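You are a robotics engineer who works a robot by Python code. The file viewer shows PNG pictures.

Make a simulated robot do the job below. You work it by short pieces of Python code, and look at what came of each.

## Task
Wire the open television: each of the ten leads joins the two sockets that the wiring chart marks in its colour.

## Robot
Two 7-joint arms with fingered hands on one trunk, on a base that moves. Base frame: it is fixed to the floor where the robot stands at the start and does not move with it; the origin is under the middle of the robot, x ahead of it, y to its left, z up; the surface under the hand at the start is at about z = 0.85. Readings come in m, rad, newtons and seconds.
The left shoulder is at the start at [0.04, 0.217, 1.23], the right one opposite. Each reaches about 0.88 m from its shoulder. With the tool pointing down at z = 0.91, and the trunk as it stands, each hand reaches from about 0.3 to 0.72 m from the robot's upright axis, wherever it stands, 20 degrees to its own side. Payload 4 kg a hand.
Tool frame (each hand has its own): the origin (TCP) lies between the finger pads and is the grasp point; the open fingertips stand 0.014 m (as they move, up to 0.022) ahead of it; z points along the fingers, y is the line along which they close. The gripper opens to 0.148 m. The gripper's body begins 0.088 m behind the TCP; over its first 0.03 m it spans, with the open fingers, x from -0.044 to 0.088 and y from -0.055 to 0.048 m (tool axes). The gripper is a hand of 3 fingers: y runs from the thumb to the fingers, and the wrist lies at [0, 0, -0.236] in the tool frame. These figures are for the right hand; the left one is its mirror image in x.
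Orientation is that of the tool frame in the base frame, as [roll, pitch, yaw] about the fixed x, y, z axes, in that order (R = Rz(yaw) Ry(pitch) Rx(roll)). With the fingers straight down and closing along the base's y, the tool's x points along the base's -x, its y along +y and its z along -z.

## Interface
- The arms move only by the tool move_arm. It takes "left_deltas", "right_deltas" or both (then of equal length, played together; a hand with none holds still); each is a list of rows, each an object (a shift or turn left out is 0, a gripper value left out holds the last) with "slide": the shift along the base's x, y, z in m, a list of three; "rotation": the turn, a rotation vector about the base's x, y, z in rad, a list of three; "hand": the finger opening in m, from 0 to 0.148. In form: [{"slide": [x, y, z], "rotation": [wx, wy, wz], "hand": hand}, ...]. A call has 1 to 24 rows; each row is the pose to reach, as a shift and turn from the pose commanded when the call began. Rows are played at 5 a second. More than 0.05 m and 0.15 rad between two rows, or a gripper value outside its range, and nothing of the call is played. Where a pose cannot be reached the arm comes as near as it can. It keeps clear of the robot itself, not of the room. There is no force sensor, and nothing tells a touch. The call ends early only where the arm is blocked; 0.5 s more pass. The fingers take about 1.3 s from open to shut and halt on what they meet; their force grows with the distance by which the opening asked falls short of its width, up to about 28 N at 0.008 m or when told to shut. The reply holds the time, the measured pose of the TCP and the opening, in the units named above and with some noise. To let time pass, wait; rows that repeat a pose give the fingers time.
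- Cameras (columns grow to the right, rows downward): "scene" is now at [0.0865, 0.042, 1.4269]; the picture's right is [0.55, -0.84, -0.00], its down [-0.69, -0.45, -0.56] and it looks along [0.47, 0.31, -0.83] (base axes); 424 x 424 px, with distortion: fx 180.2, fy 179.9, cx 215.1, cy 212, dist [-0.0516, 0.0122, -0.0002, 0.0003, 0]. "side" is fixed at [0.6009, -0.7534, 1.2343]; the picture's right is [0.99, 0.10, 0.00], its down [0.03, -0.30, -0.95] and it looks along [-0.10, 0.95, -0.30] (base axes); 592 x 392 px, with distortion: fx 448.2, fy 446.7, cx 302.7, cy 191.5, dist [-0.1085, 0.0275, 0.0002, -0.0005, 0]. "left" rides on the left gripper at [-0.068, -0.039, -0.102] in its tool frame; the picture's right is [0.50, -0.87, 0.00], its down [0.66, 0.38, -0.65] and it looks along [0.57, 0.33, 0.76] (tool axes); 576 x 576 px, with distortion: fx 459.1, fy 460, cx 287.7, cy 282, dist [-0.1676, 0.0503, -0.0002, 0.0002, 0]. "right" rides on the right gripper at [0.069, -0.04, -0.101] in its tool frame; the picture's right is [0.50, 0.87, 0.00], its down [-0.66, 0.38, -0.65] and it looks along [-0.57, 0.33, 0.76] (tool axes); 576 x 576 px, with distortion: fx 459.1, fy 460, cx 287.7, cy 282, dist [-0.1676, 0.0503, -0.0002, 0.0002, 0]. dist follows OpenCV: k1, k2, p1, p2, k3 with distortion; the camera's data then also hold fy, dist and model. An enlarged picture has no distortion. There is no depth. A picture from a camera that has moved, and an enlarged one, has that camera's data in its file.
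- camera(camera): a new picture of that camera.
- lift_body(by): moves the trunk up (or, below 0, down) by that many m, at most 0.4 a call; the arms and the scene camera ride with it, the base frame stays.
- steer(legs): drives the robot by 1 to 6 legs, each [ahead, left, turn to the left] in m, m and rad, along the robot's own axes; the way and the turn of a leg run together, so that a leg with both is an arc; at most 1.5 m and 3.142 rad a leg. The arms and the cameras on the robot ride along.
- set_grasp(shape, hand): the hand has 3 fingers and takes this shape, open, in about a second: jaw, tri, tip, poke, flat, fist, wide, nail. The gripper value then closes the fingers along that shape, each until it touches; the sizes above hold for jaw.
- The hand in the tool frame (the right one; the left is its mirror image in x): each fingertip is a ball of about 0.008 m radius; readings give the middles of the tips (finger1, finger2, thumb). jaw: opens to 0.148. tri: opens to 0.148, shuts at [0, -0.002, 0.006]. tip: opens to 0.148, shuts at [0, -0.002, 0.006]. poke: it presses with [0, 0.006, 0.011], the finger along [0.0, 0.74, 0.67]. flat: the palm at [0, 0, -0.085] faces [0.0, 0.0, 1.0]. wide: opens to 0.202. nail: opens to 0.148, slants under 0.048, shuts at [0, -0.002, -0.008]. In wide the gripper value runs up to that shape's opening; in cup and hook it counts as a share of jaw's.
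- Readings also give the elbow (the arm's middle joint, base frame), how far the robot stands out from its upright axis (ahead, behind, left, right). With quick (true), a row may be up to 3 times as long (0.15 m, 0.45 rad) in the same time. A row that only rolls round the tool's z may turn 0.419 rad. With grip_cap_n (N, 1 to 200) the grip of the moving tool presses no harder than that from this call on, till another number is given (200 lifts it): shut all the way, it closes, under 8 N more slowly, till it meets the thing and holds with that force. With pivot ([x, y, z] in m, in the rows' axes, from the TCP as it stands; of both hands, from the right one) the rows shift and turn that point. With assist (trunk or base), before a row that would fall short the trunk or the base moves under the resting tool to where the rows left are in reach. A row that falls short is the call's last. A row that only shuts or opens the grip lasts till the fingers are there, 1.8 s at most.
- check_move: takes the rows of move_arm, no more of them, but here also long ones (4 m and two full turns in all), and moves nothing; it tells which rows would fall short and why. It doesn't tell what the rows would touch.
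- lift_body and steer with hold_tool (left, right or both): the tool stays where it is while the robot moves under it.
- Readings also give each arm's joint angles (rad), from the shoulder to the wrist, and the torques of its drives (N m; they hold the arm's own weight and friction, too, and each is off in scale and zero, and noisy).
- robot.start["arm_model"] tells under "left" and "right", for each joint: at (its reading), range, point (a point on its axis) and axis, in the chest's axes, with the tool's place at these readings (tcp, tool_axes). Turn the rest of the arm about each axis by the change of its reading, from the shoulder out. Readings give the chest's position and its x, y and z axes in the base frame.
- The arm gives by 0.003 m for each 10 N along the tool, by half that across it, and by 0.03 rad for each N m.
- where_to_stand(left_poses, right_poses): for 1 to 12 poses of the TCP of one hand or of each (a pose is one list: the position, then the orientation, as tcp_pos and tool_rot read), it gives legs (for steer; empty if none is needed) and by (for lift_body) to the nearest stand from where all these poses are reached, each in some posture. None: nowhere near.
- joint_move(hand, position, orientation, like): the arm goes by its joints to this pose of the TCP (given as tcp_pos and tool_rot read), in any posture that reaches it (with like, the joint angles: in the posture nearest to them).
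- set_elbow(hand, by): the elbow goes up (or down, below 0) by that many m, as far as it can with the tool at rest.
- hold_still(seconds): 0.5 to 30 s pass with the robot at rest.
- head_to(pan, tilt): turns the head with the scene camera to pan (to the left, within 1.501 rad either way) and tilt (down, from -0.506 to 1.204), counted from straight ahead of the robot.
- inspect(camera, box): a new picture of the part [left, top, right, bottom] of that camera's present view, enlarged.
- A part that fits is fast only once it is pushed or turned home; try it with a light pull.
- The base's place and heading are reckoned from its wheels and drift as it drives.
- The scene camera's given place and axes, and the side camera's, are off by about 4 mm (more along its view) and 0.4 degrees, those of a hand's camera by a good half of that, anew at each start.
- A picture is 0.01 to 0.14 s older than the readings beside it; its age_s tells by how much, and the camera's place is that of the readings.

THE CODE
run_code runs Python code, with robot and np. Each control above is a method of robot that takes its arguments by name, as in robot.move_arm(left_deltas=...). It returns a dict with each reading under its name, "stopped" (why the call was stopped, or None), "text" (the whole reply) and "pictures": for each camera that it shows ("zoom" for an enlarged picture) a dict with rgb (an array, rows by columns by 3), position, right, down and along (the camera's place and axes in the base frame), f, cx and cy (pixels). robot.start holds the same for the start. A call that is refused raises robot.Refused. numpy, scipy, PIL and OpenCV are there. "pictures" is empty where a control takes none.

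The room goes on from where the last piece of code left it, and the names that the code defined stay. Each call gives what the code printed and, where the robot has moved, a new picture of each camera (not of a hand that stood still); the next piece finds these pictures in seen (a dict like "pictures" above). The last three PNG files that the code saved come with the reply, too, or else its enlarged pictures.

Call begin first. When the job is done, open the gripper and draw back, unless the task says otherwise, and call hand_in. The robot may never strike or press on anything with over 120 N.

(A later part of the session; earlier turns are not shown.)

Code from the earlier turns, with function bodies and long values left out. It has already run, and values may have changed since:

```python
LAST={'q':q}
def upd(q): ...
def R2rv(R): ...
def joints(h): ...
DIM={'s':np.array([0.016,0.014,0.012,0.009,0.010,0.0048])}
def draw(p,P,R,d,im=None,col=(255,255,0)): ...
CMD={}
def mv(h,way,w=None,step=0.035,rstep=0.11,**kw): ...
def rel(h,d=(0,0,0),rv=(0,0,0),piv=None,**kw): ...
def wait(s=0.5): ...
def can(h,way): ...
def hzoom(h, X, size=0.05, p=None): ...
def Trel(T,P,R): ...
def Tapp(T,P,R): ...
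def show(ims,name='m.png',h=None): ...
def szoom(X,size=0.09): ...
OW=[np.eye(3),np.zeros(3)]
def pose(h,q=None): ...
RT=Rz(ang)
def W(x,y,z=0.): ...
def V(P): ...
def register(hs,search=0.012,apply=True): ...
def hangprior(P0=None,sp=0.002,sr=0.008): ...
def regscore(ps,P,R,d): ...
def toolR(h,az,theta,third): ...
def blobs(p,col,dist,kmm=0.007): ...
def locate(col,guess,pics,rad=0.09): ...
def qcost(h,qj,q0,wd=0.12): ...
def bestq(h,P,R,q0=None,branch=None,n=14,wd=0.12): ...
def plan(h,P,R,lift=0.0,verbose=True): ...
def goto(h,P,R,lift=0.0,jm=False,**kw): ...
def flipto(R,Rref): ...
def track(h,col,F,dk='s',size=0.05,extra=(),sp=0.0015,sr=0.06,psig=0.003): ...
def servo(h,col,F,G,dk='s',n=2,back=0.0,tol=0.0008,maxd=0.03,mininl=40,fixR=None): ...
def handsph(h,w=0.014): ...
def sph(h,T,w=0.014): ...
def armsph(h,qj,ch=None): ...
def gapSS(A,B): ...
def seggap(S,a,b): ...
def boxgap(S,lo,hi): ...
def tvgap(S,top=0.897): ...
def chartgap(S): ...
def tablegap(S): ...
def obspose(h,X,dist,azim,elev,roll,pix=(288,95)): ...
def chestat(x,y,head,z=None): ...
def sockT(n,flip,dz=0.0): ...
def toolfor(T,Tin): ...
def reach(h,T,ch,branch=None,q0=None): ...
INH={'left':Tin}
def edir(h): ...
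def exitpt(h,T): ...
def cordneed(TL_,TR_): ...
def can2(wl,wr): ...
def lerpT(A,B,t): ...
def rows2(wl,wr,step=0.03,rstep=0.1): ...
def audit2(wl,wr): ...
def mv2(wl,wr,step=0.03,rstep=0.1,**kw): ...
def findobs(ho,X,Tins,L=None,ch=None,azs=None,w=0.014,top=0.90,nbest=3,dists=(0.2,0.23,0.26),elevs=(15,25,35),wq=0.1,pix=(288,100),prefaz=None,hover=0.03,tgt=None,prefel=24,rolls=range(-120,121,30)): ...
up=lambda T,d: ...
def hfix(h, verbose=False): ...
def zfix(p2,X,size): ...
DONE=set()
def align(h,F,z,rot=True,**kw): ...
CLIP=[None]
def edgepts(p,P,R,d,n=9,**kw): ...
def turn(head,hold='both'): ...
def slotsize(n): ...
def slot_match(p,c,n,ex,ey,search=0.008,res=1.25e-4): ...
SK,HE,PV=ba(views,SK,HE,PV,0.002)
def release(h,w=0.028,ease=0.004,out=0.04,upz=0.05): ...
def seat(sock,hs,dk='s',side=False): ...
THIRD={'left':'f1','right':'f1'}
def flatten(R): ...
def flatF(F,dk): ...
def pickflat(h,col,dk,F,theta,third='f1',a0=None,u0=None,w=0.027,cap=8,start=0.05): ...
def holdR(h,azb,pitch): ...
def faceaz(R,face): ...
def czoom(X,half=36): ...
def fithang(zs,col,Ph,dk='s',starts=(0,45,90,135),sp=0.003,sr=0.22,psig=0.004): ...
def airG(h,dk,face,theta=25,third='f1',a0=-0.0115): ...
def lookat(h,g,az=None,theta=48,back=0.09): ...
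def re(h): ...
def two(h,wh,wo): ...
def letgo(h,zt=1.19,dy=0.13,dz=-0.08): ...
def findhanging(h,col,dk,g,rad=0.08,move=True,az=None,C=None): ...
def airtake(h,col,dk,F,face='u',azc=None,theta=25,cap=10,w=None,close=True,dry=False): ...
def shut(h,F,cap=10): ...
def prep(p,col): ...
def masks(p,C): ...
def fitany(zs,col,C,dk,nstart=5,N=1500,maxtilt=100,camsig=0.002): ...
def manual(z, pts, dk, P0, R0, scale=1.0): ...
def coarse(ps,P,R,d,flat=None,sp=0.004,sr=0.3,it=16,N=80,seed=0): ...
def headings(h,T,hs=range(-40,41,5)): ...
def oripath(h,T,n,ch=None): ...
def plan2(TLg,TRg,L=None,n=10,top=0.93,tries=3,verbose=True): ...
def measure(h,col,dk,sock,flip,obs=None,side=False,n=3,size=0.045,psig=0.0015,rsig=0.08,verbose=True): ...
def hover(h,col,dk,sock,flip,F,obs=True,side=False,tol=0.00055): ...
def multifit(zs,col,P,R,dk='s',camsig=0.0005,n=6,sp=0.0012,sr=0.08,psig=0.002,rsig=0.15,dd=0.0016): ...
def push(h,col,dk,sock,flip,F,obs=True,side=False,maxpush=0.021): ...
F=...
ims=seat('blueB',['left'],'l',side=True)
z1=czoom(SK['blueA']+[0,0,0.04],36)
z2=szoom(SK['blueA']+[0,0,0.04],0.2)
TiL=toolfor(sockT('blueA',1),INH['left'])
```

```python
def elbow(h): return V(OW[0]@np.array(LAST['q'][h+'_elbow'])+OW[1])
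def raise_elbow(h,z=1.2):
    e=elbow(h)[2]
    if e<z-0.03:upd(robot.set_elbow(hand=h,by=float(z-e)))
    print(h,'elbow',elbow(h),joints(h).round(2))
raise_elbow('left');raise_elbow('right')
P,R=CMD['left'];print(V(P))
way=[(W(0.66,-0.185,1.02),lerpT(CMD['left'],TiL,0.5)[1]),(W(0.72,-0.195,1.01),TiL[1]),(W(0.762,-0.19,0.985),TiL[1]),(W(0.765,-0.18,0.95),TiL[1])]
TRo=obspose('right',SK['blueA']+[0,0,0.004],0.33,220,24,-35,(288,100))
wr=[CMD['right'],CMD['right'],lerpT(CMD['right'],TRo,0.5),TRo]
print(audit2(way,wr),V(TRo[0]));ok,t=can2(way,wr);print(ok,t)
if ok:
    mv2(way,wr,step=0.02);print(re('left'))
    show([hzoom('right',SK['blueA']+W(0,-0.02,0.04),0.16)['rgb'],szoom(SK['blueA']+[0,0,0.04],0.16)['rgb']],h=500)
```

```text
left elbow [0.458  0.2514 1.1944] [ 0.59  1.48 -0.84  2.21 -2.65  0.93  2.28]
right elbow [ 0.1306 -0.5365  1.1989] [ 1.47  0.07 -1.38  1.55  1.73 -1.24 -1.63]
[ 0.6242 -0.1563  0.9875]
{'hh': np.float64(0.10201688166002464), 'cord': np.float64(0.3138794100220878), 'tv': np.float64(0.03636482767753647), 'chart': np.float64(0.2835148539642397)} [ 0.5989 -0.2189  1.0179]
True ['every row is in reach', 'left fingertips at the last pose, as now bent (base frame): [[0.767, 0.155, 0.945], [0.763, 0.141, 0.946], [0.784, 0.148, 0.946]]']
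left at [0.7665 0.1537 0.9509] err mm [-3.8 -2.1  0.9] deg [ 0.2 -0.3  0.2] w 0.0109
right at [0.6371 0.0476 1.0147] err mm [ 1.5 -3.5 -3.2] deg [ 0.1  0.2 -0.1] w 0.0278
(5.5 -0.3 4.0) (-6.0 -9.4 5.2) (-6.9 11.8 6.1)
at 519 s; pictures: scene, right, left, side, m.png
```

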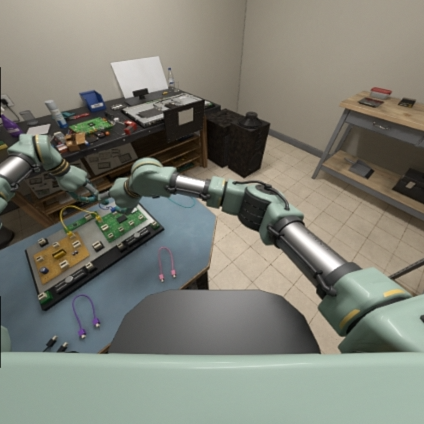

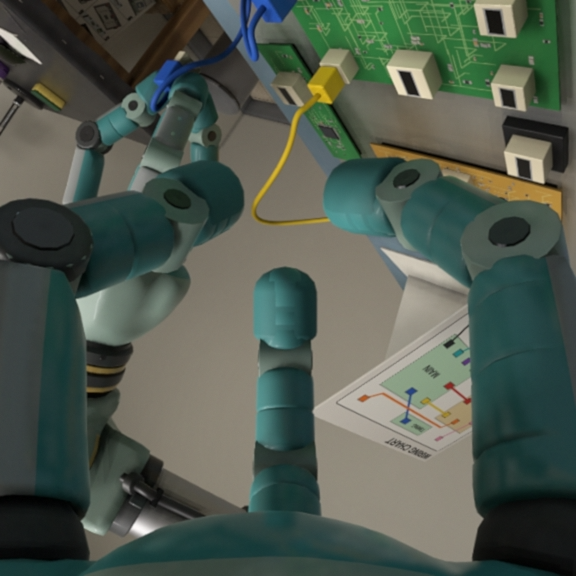

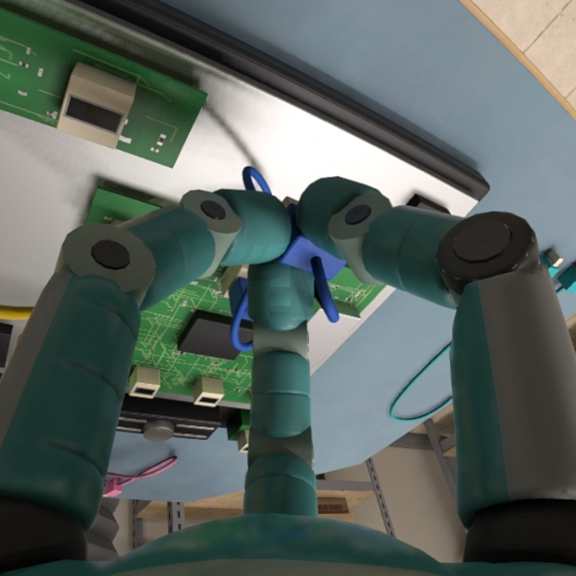

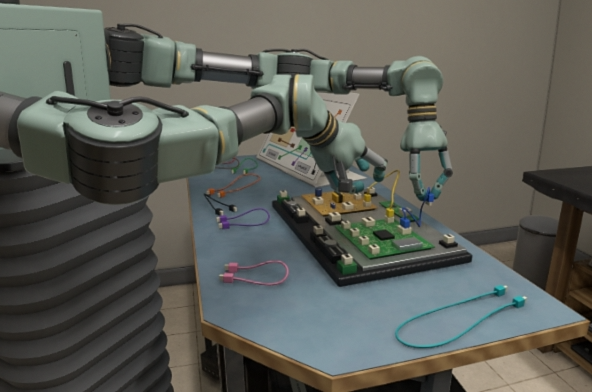

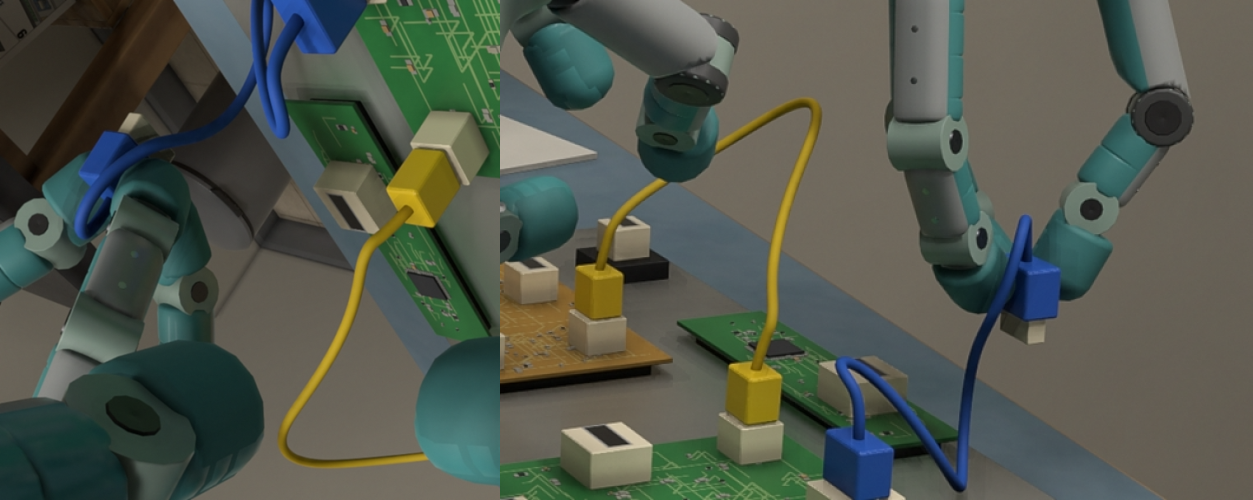

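```python
import inspect as _i, types
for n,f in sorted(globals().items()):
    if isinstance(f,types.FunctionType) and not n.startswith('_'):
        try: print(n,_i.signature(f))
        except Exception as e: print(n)
import os
print(os.getcwd(), os.listdir('.'))
print(DONE, THIRD, CMD)
```

```text
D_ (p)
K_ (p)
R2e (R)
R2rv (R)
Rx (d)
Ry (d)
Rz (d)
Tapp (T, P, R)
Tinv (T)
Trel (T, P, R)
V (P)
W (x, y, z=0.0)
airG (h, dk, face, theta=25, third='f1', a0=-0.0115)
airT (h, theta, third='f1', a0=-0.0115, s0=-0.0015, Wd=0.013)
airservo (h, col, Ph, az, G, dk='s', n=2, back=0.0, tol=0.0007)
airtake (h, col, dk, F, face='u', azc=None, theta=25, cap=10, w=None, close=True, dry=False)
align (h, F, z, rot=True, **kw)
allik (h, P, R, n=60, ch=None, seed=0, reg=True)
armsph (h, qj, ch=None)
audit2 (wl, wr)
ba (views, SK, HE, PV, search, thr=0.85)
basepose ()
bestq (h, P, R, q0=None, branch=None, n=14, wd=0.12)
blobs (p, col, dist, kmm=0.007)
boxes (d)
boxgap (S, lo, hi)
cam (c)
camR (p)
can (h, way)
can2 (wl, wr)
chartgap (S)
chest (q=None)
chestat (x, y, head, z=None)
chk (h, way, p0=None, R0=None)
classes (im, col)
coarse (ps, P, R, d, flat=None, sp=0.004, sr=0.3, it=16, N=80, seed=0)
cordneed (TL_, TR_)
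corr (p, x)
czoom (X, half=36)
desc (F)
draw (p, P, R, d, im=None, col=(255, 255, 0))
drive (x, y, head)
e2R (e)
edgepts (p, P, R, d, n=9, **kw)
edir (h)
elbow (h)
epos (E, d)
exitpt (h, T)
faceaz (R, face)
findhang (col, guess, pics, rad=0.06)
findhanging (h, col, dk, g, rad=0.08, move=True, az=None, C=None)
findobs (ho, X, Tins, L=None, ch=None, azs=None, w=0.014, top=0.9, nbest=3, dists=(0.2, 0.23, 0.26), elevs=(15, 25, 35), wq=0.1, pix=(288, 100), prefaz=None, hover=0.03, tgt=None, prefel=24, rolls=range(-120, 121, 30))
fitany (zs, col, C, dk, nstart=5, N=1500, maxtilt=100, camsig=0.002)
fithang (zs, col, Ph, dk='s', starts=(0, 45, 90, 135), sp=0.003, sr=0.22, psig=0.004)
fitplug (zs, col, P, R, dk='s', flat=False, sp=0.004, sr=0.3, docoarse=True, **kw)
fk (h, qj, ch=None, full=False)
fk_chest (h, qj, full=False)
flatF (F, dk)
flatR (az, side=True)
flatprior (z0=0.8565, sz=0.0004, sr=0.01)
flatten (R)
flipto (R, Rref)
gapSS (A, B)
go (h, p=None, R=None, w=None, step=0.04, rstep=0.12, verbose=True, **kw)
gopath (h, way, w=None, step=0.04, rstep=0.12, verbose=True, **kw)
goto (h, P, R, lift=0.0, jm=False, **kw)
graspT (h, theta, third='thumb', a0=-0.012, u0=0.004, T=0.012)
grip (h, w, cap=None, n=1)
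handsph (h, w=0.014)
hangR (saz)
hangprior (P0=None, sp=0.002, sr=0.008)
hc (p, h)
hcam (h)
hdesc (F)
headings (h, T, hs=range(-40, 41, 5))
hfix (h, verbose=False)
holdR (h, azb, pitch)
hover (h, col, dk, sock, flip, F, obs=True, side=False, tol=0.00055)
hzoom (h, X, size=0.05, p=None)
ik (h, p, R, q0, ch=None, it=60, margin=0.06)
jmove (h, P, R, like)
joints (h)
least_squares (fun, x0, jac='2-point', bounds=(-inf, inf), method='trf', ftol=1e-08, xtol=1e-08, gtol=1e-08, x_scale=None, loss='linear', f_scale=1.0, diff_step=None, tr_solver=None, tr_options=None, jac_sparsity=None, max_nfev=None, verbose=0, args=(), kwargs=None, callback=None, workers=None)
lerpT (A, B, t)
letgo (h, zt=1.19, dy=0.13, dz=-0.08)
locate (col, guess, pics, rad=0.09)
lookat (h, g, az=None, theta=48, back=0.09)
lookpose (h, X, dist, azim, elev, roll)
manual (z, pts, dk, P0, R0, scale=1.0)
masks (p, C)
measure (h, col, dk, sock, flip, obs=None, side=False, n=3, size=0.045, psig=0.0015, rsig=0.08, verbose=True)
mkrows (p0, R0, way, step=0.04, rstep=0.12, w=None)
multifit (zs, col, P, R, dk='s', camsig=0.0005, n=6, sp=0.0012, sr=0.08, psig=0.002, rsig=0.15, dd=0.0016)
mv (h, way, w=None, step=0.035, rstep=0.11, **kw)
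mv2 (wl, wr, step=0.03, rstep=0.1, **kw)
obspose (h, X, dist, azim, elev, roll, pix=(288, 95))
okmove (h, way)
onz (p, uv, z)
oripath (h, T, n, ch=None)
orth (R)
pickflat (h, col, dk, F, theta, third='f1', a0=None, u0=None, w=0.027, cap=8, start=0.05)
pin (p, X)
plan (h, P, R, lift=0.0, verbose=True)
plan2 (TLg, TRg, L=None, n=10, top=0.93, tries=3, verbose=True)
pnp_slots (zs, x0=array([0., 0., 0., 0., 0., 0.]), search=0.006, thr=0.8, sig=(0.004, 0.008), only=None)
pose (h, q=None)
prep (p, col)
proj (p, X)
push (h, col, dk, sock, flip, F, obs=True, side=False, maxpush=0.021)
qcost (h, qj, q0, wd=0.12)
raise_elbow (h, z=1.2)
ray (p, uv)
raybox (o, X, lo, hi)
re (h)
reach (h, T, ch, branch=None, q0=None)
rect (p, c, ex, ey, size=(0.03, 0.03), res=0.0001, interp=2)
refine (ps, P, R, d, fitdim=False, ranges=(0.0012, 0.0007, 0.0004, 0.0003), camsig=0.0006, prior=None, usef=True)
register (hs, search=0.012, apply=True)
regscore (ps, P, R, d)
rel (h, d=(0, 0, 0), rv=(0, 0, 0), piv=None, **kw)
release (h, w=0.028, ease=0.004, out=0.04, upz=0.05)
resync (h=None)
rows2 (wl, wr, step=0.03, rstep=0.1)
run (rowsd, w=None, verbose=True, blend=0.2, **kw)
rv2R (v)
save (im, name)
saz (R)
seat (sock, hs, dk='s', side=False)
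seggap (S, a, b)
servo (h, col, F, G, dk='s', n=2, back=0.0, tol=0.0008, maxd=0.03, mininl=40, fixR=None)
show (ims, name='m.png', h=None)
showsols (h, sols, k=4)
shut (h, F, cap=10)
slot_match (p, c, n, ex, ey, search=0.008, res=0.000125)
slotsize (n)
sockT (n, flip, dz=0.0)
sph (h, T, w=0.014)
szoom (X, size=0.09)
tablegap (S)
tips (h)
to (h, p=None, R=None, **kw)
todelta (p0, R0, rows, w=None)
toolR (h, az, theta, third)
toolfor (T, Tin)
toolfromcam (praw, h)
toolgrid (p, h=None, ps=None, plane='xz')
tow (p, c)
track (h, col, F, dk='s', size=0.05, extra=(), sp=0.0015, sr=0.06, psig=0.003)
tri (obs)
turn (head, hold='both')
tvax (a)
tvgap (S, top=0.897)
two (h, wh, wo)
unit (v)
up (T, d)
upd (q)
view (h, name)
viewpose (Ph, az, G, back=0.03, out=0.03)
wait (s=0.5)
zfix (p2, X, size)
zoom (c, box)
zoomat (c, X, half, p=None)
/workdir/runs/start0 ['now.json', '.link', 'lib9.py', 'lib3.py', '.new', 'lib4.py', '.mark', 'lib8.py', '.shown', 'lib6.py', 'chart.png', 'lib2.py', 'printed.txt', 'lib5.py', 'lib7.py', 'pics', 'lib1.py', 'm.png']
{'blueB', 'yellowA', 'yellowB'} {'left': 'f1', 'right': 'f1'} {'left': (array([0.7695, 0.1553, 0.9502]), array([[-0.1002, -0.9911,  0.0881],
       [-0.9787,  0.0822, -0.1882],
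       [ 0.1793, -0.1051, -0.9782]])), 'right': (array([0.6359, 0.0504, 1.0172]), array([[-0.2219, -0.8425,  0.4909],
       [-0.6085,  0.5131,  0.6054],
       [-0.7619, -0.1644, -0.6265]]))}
at 519 s; pictures: none, as the robot has not moved
```

```python
for n in ['measure','hover','align','push','release','seat','sockT','toolfor','pickflat','findhanging','airtake','servo','shut','letgo','holdR','findobs','plan2','mv2','turn','register','multifit','goto','plan','lookat','airG','graspT','track','headings','drive']:
    f=globals()[n]
    try: print('#',n,f.__code__.co_filename); 
    except Exception as e: print(n,e)
print(open('now.json').read()[:300])
print(os.listdir('.new'),os.listdir('pics')[:5] if os.path.isdir('pics') else None)
```

```text
# measure code95
# hover code95
# align code60
# push code97
# release code71
# seat code71
# sockT <string>
# toolfor <string>
# pickflat code74
# findhanging code85
# airtake code86
# servo code48
# shut code86
# letgo code82
# holdR code75
# findobs code53
# plan2 <string>
# mv2 <string>
# turn code65
# register <string>
# multifit code96
# goto <string>
# plan <string>
# lookat code80
# airG code79
# graspT <string>
# track code48
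# headings <string>
# drive <string>
{"scene": "pics/855_scene", "right": "pics/855_right", "left": "pics/855_left", "side": "pics/855_side"}
Traceback (most recent call last):
  File "code102", line 6, in <module>
    print(os.listdir('.new'),os.listdir('pics')[:5] if os.path.isdir('pics') else None)
          ~~~~~~~~~~^^^^^^^^
NotADirectoryError: [Errno 20] Not a directory: '.new'
at 519 s; pictures: none, as the robot has not moved
```

```python
ps=[robot.camera(camera=c)['pictures'][c] for c in ('scene','left','right','side')]
Pn,Rn=Tapp(pose('left'),*INH['left'])
print(V(Pn),RT.T@Rn)
zs=[hzoom('left',Pn,0.06),hzoom('right',Pn,0.1),szoom(Pn,0.12)]
show([p['rgb'] for p in ps],'a.png',h=480)
show([z['rgb'] for z in zs],'b.png',h=600)
```

```text
[ 0.7608 -0.1889  0.935 ] [[ 0.0069 -0.0041  1.    ]
 [ 0.0007  1.      0.0041]
 [-1.      0.0006  0.0069]]
at 519 s; pictures: none, as the robot has not moved
```

View /workdir/runs/start0/a.png

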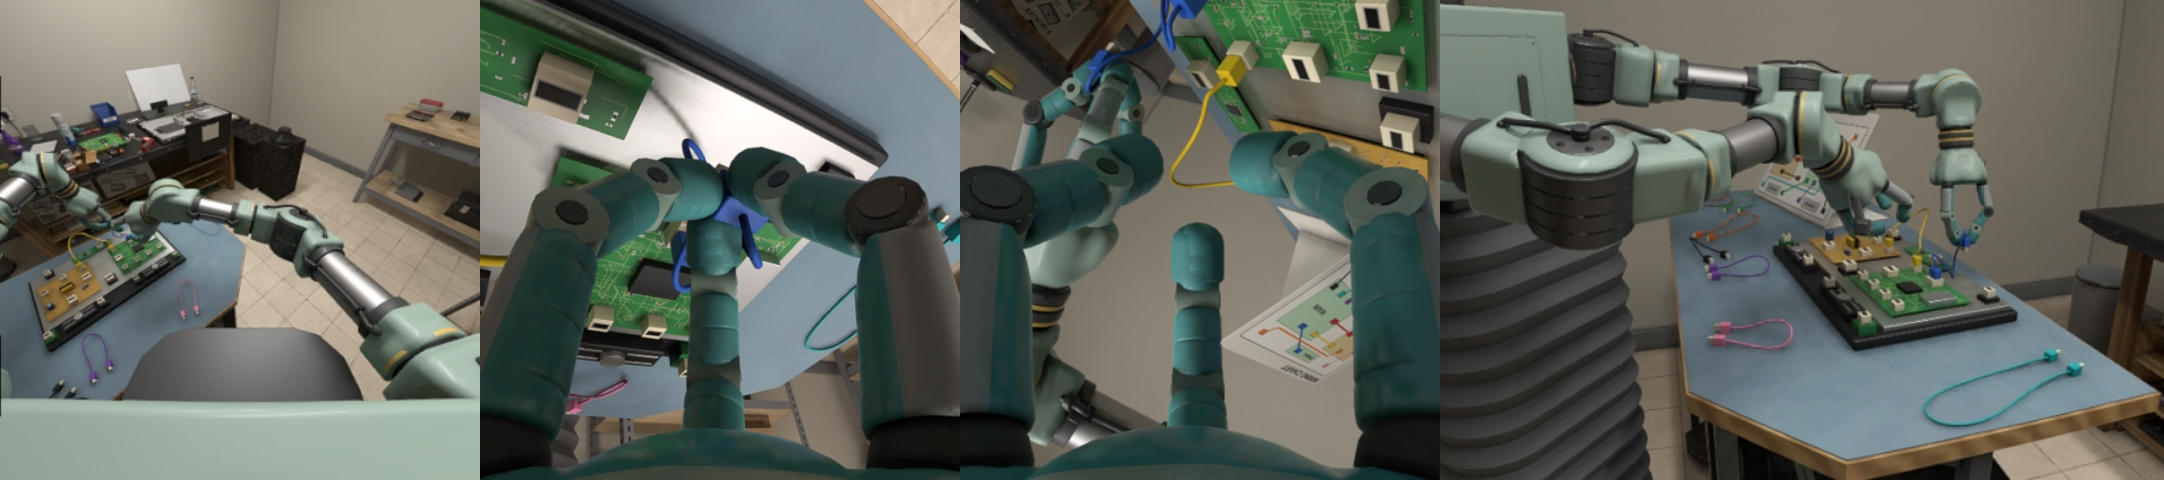

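View /workdir/runs/start0/b.png

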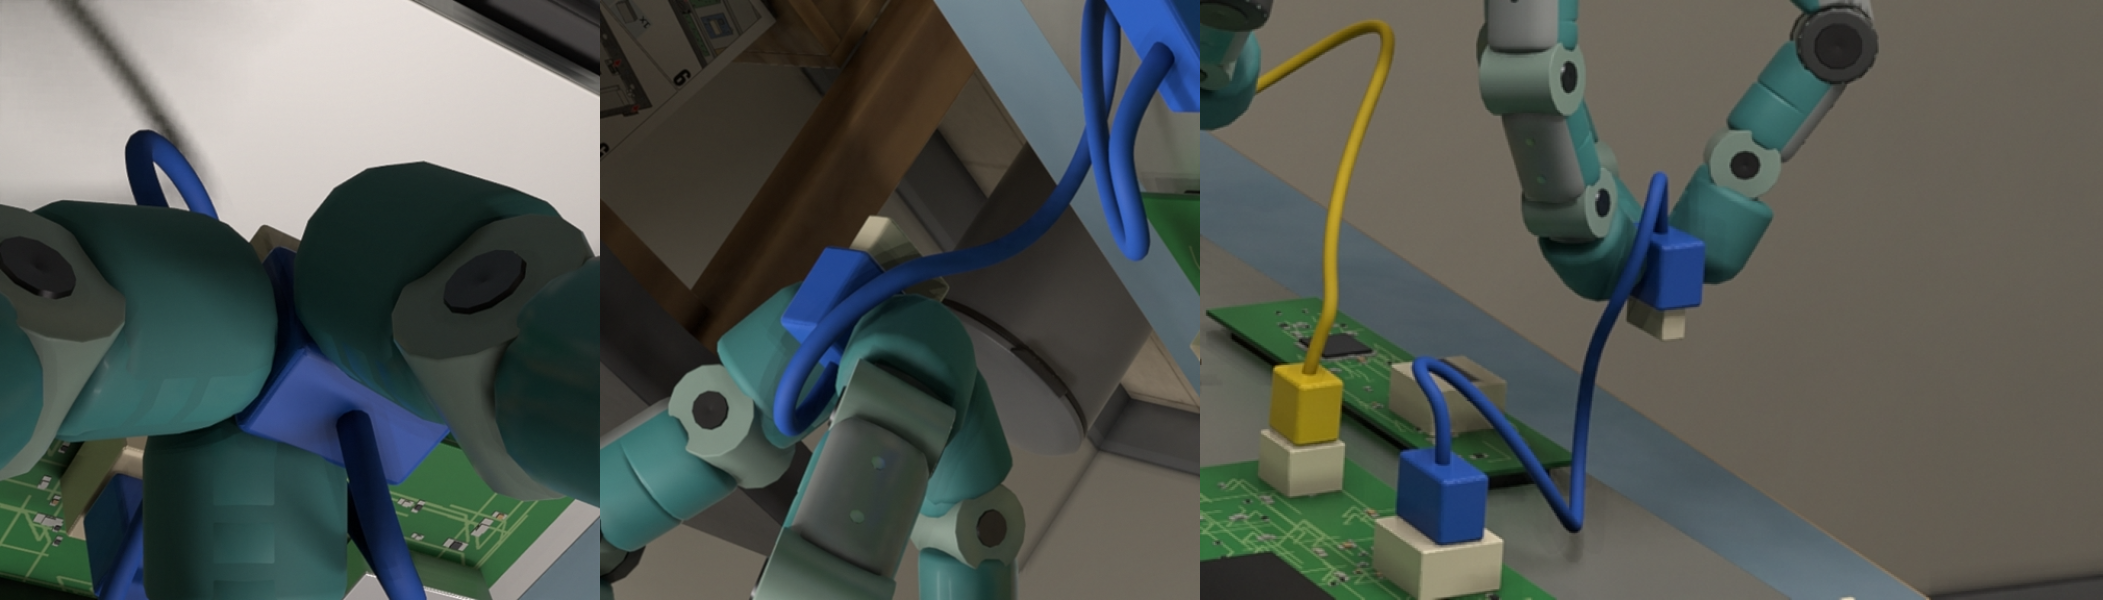

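```python
C=Pn-0.006*Rn[:,0]
zs=[szoom(C,0.05),hzoom('left',C,0.045),hzoom('right',C,0.05)]
F=multifit(zs,'blue',Pn,Rn,'l',n=6,psig=0.003)
print(F.keys()); print(F['inl'],F['n'],F['med'],V(F['P']),RT.T@F['R'],F['offp']*1000)
show([draw(z,F['P'],F['R'],DIM['l']) for z in zs],h=600)
```

```text
dict_keys(['P', 'R', 'd', 'off', 'offp', 'n', 'inl', 'med', 'alts', 'ims'])
147 209 0.0893998638888542 [ 0.7619 -0.1918  0.9369] [[-0.0063  0.0634  0.998 ]
 [-0.0173  0.9978 -0.0635]
 [-0.9998 -0.0177 -0.0052]] [[-0.248  -0.1374 -0.5521]
 [ 0.7261 -0.5954  0.2903]
 [-0.5122  0.5711  0.3634]]
at 519 s; pictures: none, as the robot has not moved
```

View /workdir/runs/start0/m.png

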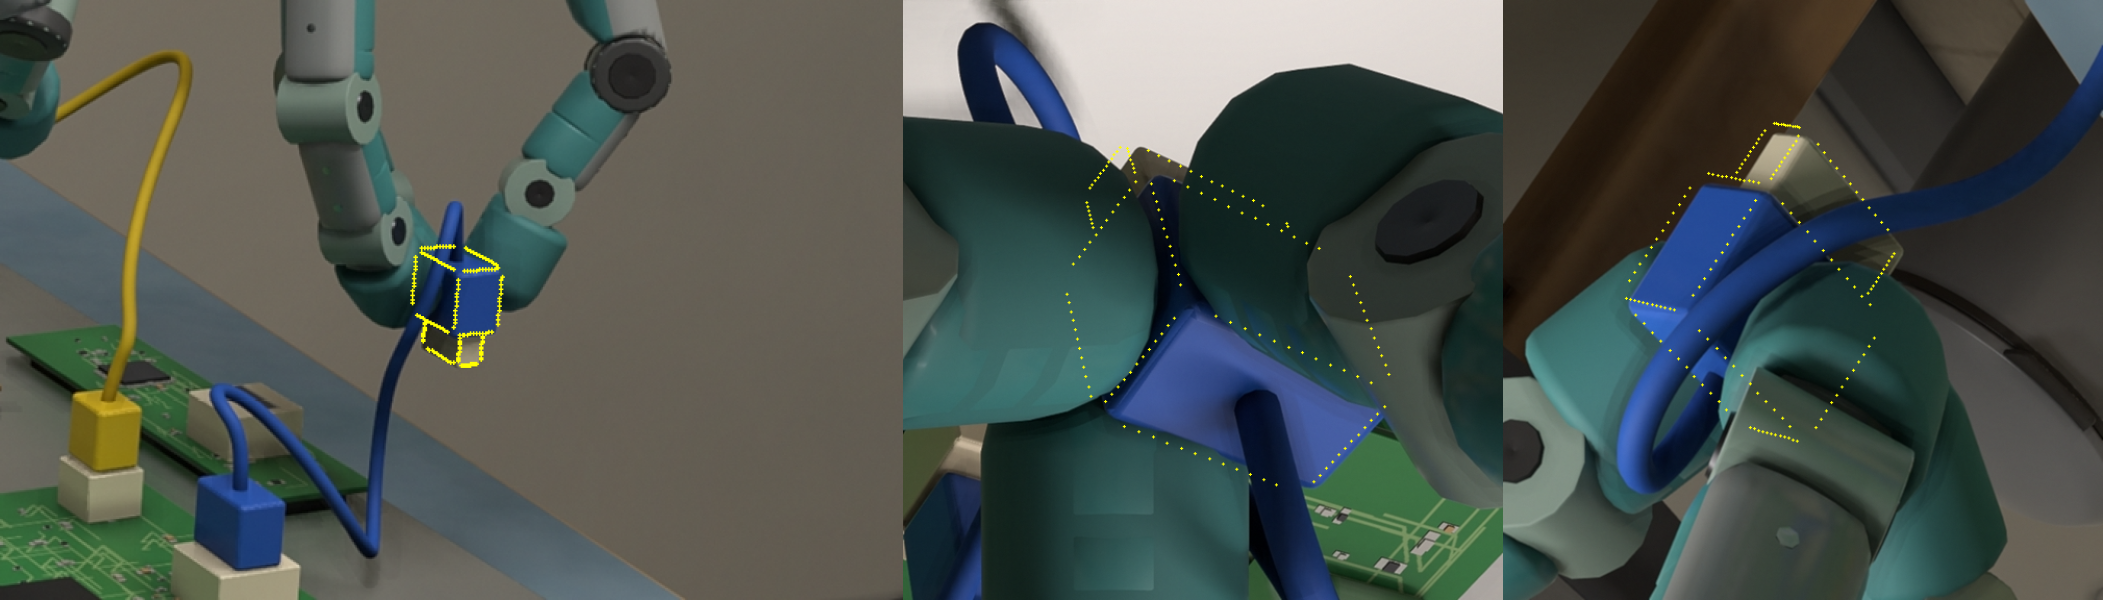

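```python
INH['left']=Trel(pose('left'),F['P'],F['R'])
print(Tapp(pose('left'),*INH['left'])[0]-F['P'])
Ti=toolfor(sockT('blueA',1),INH['left'])
print(V(Ti[0]), V(CMD['left'][0]))
T1=(Ti[0]+W(0.008,0,0.034)-W(0,0,0),Ti[1])
T2=(Ti[0]+np.array([0,0,0.022]),Ti[1])
print(can('left',[T1,T2,Ti]), gapSS(sph('left',Ti),sph('right',CMD['right'])))
mv('left',[T1],step=0.012)
wait(0.5)
S=sockT('blueA',1)[0]
show([szoom(S+[0,0,0.04],0.15)['rgb'],hzoom('right',S+[0,0,0.02],0.1)['rgb'],hzoom('left',S+[0,0,0.02],0.08)['rgb']],h=600)
```

```text
[0. 0. 0.]
[ 0.7479 -0.1136  0.9107] [ 0.7641 -0.1801  0.9502]
(True, 'every row is in reach') 0.11967340486245383
left at [0.7339 0.2142 0.9453] err mm [-0.4  2.   0.6] deg [-0.4 -0.3 -0.2] w 0.009
at 521 s; pictures: scene, left, side
```

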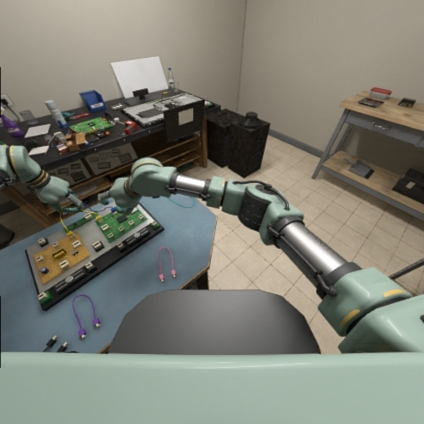

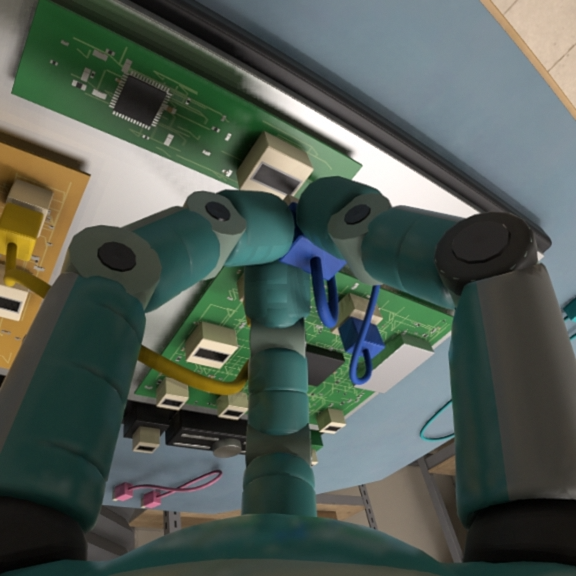

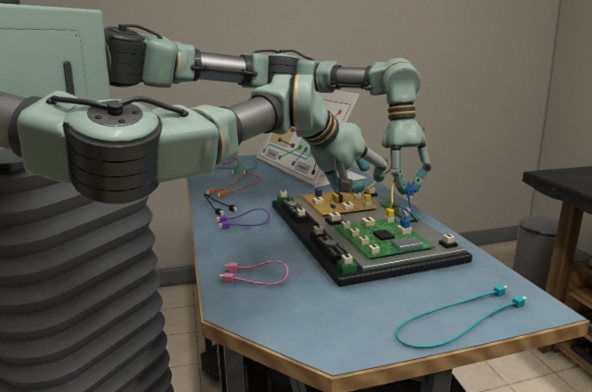

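View /workdir/runs/start0/m.png

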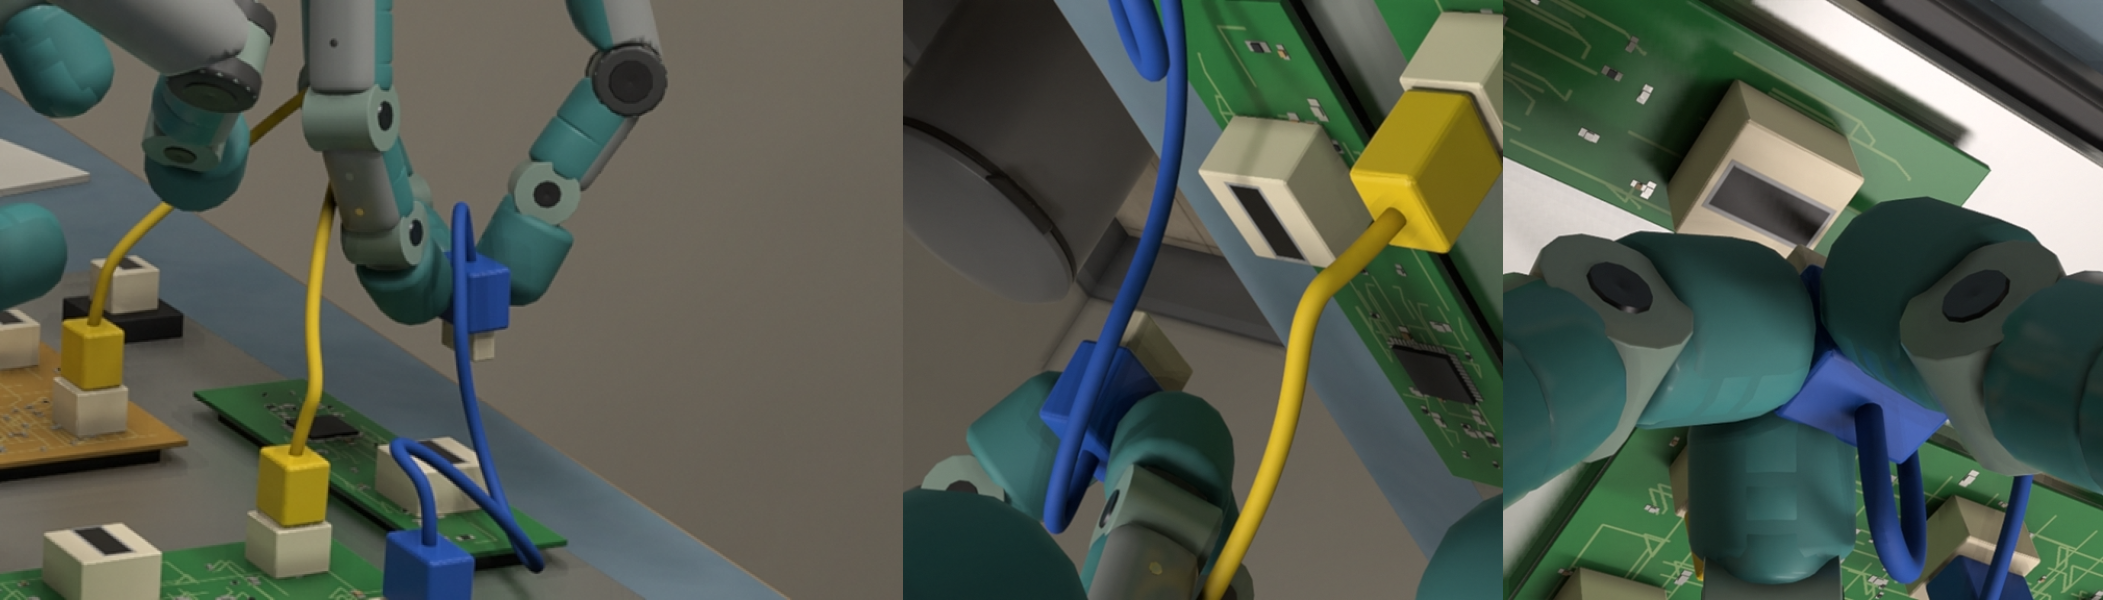

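```python
T2=(Ti[0]+np.array([0,0,0.014]),Ti[1])
mv('left',[T2],step=0.01);wait(0.5)
F=measure('left','blue','l','blueA',1,obs=True,side=True,n=2)
print(F.keys())
show(F['ims'],h=600)
```

```text
left at [0.726  0.2089 0.9238] err mm [-1.1 -0.  -0.9] deg [-0.2 -0.   0.2] w 0.0087
tip-slot [-1.8 -1.2  4.2] rot [-0.4  1.5  2.4] inl 126/201 pnp [3, 4] slip [1.2 0.9 0.1] [ 2.5 -1.6  0.7] off 0.4
dict_keys(['P', 'R', 'd', 'off', 'offp', 'n', 'inl', 'med', 'alts', 'ims', 'tool', 'zs', 'Ti', 'tip', 'e', 'rv'])
at 523 s; pictures: scene, left, side
```

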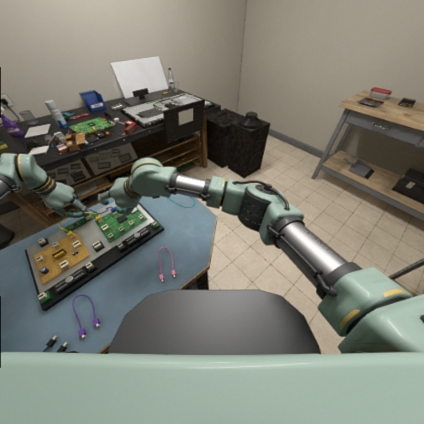

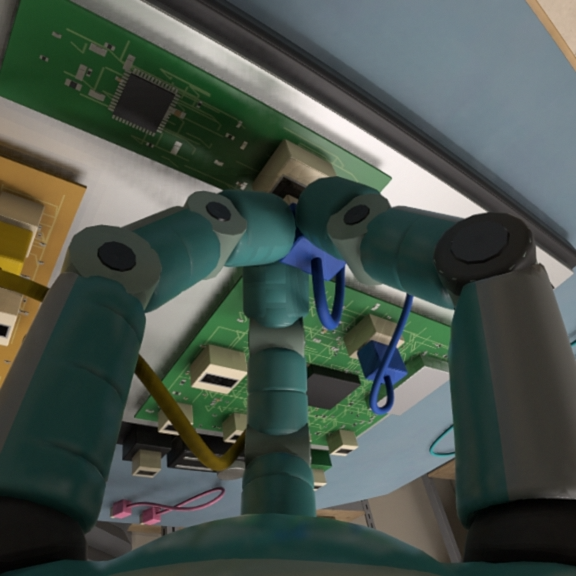

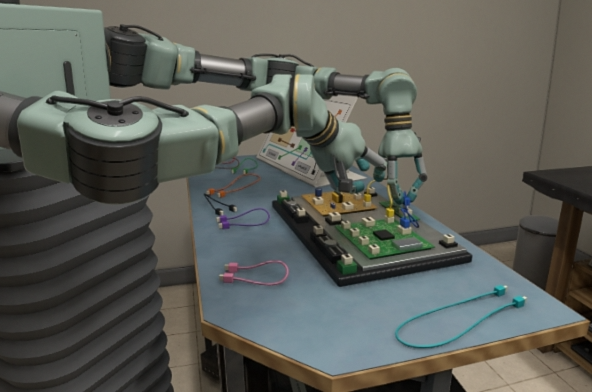

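View /workdir/runs/start0/m.png

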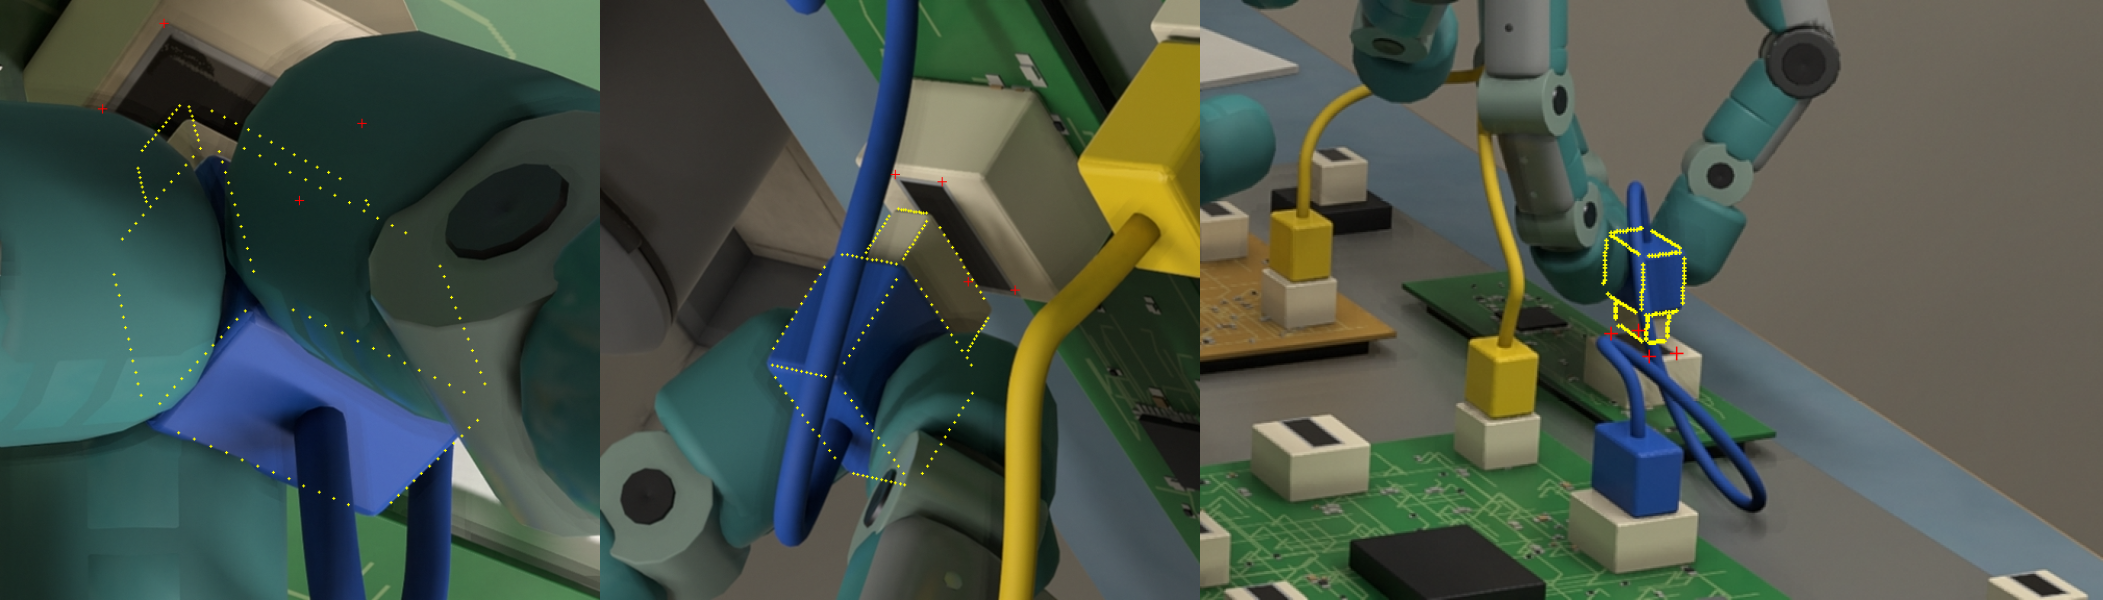

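```python
F=hover('left','blue','l','blueA',1,F,obs=True,side=True)
show(F['ims'],h=600)
```

```text
tip-slot [-1.2 -0.9  5.3] rot [-0.7 -0.3  0.7] inl 124/206 pnp [5, 5] slip [-0.3 -0.5 -0.6] [0.3 0.2 0.3] off 0.4
tip-slot [-0.4 -0.2  2.1] rot [ 0.2 -1.   0.8] inl 122/197 pnp [4, 4] slip [ 0.  -0.  -0.2] [ 0.1  0.7 -0.8] off 0.4
at 525 s; pictures: scene, side
```

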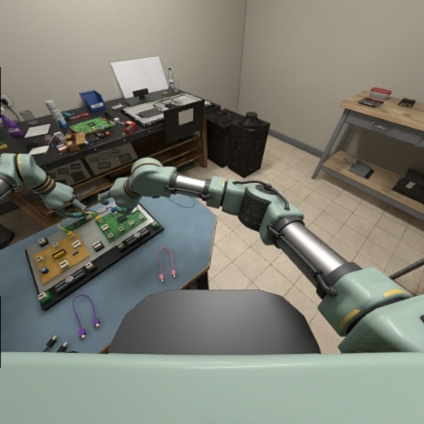

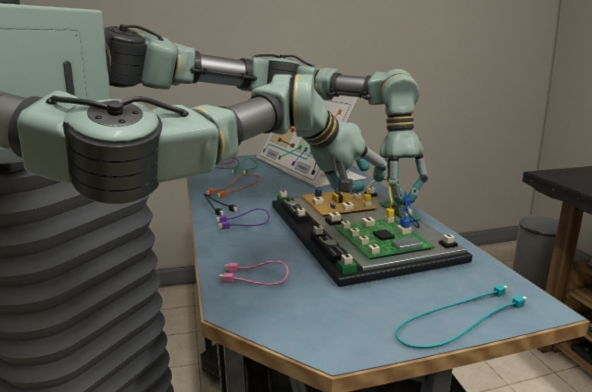

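View /workdir/runs/start0/m.png

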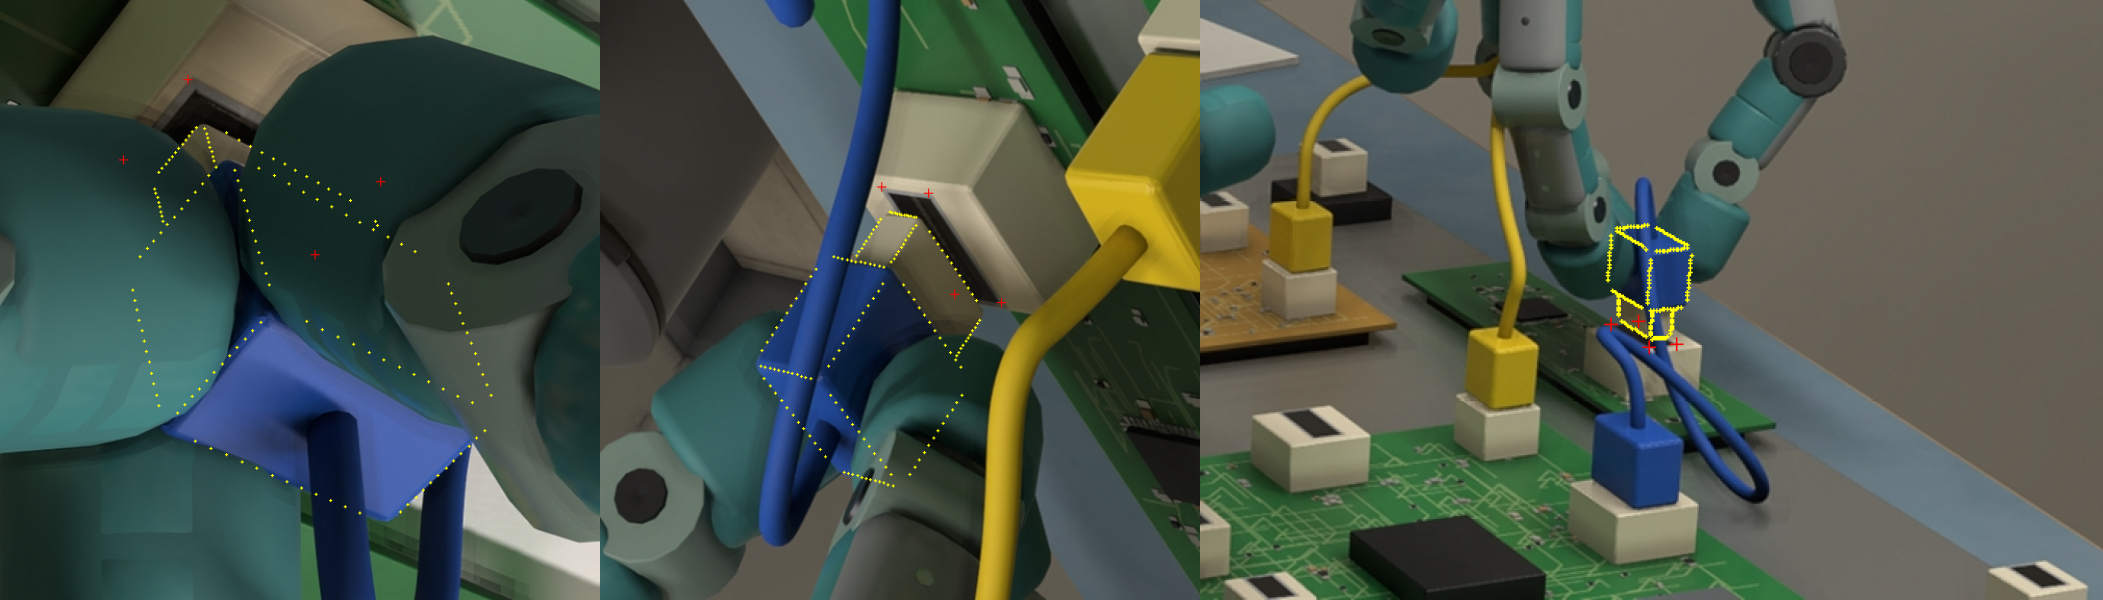

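```python
F=push('left','blue','l','blueA',1,F,obs=True,side=True)
show(F['ims'],h=600)
```

```text
tip-slot [-0.   0.4 -1.8] rot [ 0.1 -0.9  0.1] inl 83/134 pnp [4, 4] slip [-0.6 -0.   0. ] [-0.7 -0.1  0.2] off 0.5
   pushed 5.6 tool depth 2.4 lag 1.5 [13.29, 5.15]
tip-slot [-0.1  0.3 -2.2] rot [ 1.1 -0.6  0.4] inl 82/135 pnp [4, 4] slip [-1.3  0.   0.1] [-0.3 -0.3 -0.7] off 0.3
   pushed 8.4 tool depth 3.6 lag 3.1 [12.84, 3.37]
tip-slot [-0.6 -0.1 -4.7] rot [ 2.3 -1.1  0.3] inl 67/112 pnp [4, 4] slip [-0.4 -0.6 -0.3] [-0.4  0.3 -1.9] off 1.4
   pushed 11.2 tool depth 5.2 lag 4.3 [11.02, 2.77]
tip-slot [-0.5 -0.8 -7.1] rot [ 4.1  2.  -0. ] inl 45/87 pnp [4, 4] slip [ 0.1 -1.9 -1.3] [-0.5 -2.8 -3.6] off 0.5
   pushed 14.0 tool depth 7.0 lag 5.3 [10.37, 2.33]
left at [0.7284 0.2128 0.9107] err mm [-0.6  0.4  6. ] deg [-0.1 -0.1  0.1] w 0.0092
tip-slot [ 2.4  1.3 -8.7] rot [4.4 3.1 1.4] inl 27/64 pnp [4, 4] slip [-0.6 -1.1  1.7] [ 1.  -3.8 -3.9] off 0.8
   pushed 16.8 tool depth 9.4 lag 5.7 [10.25, 0.57]
left at [0.727  0.2151 0.9086] err mm [-2.   2.7  5.4] deg [-0.2 -0.3  0.1] w 0.0093
at 530 s; pictures: scene, left, side
```

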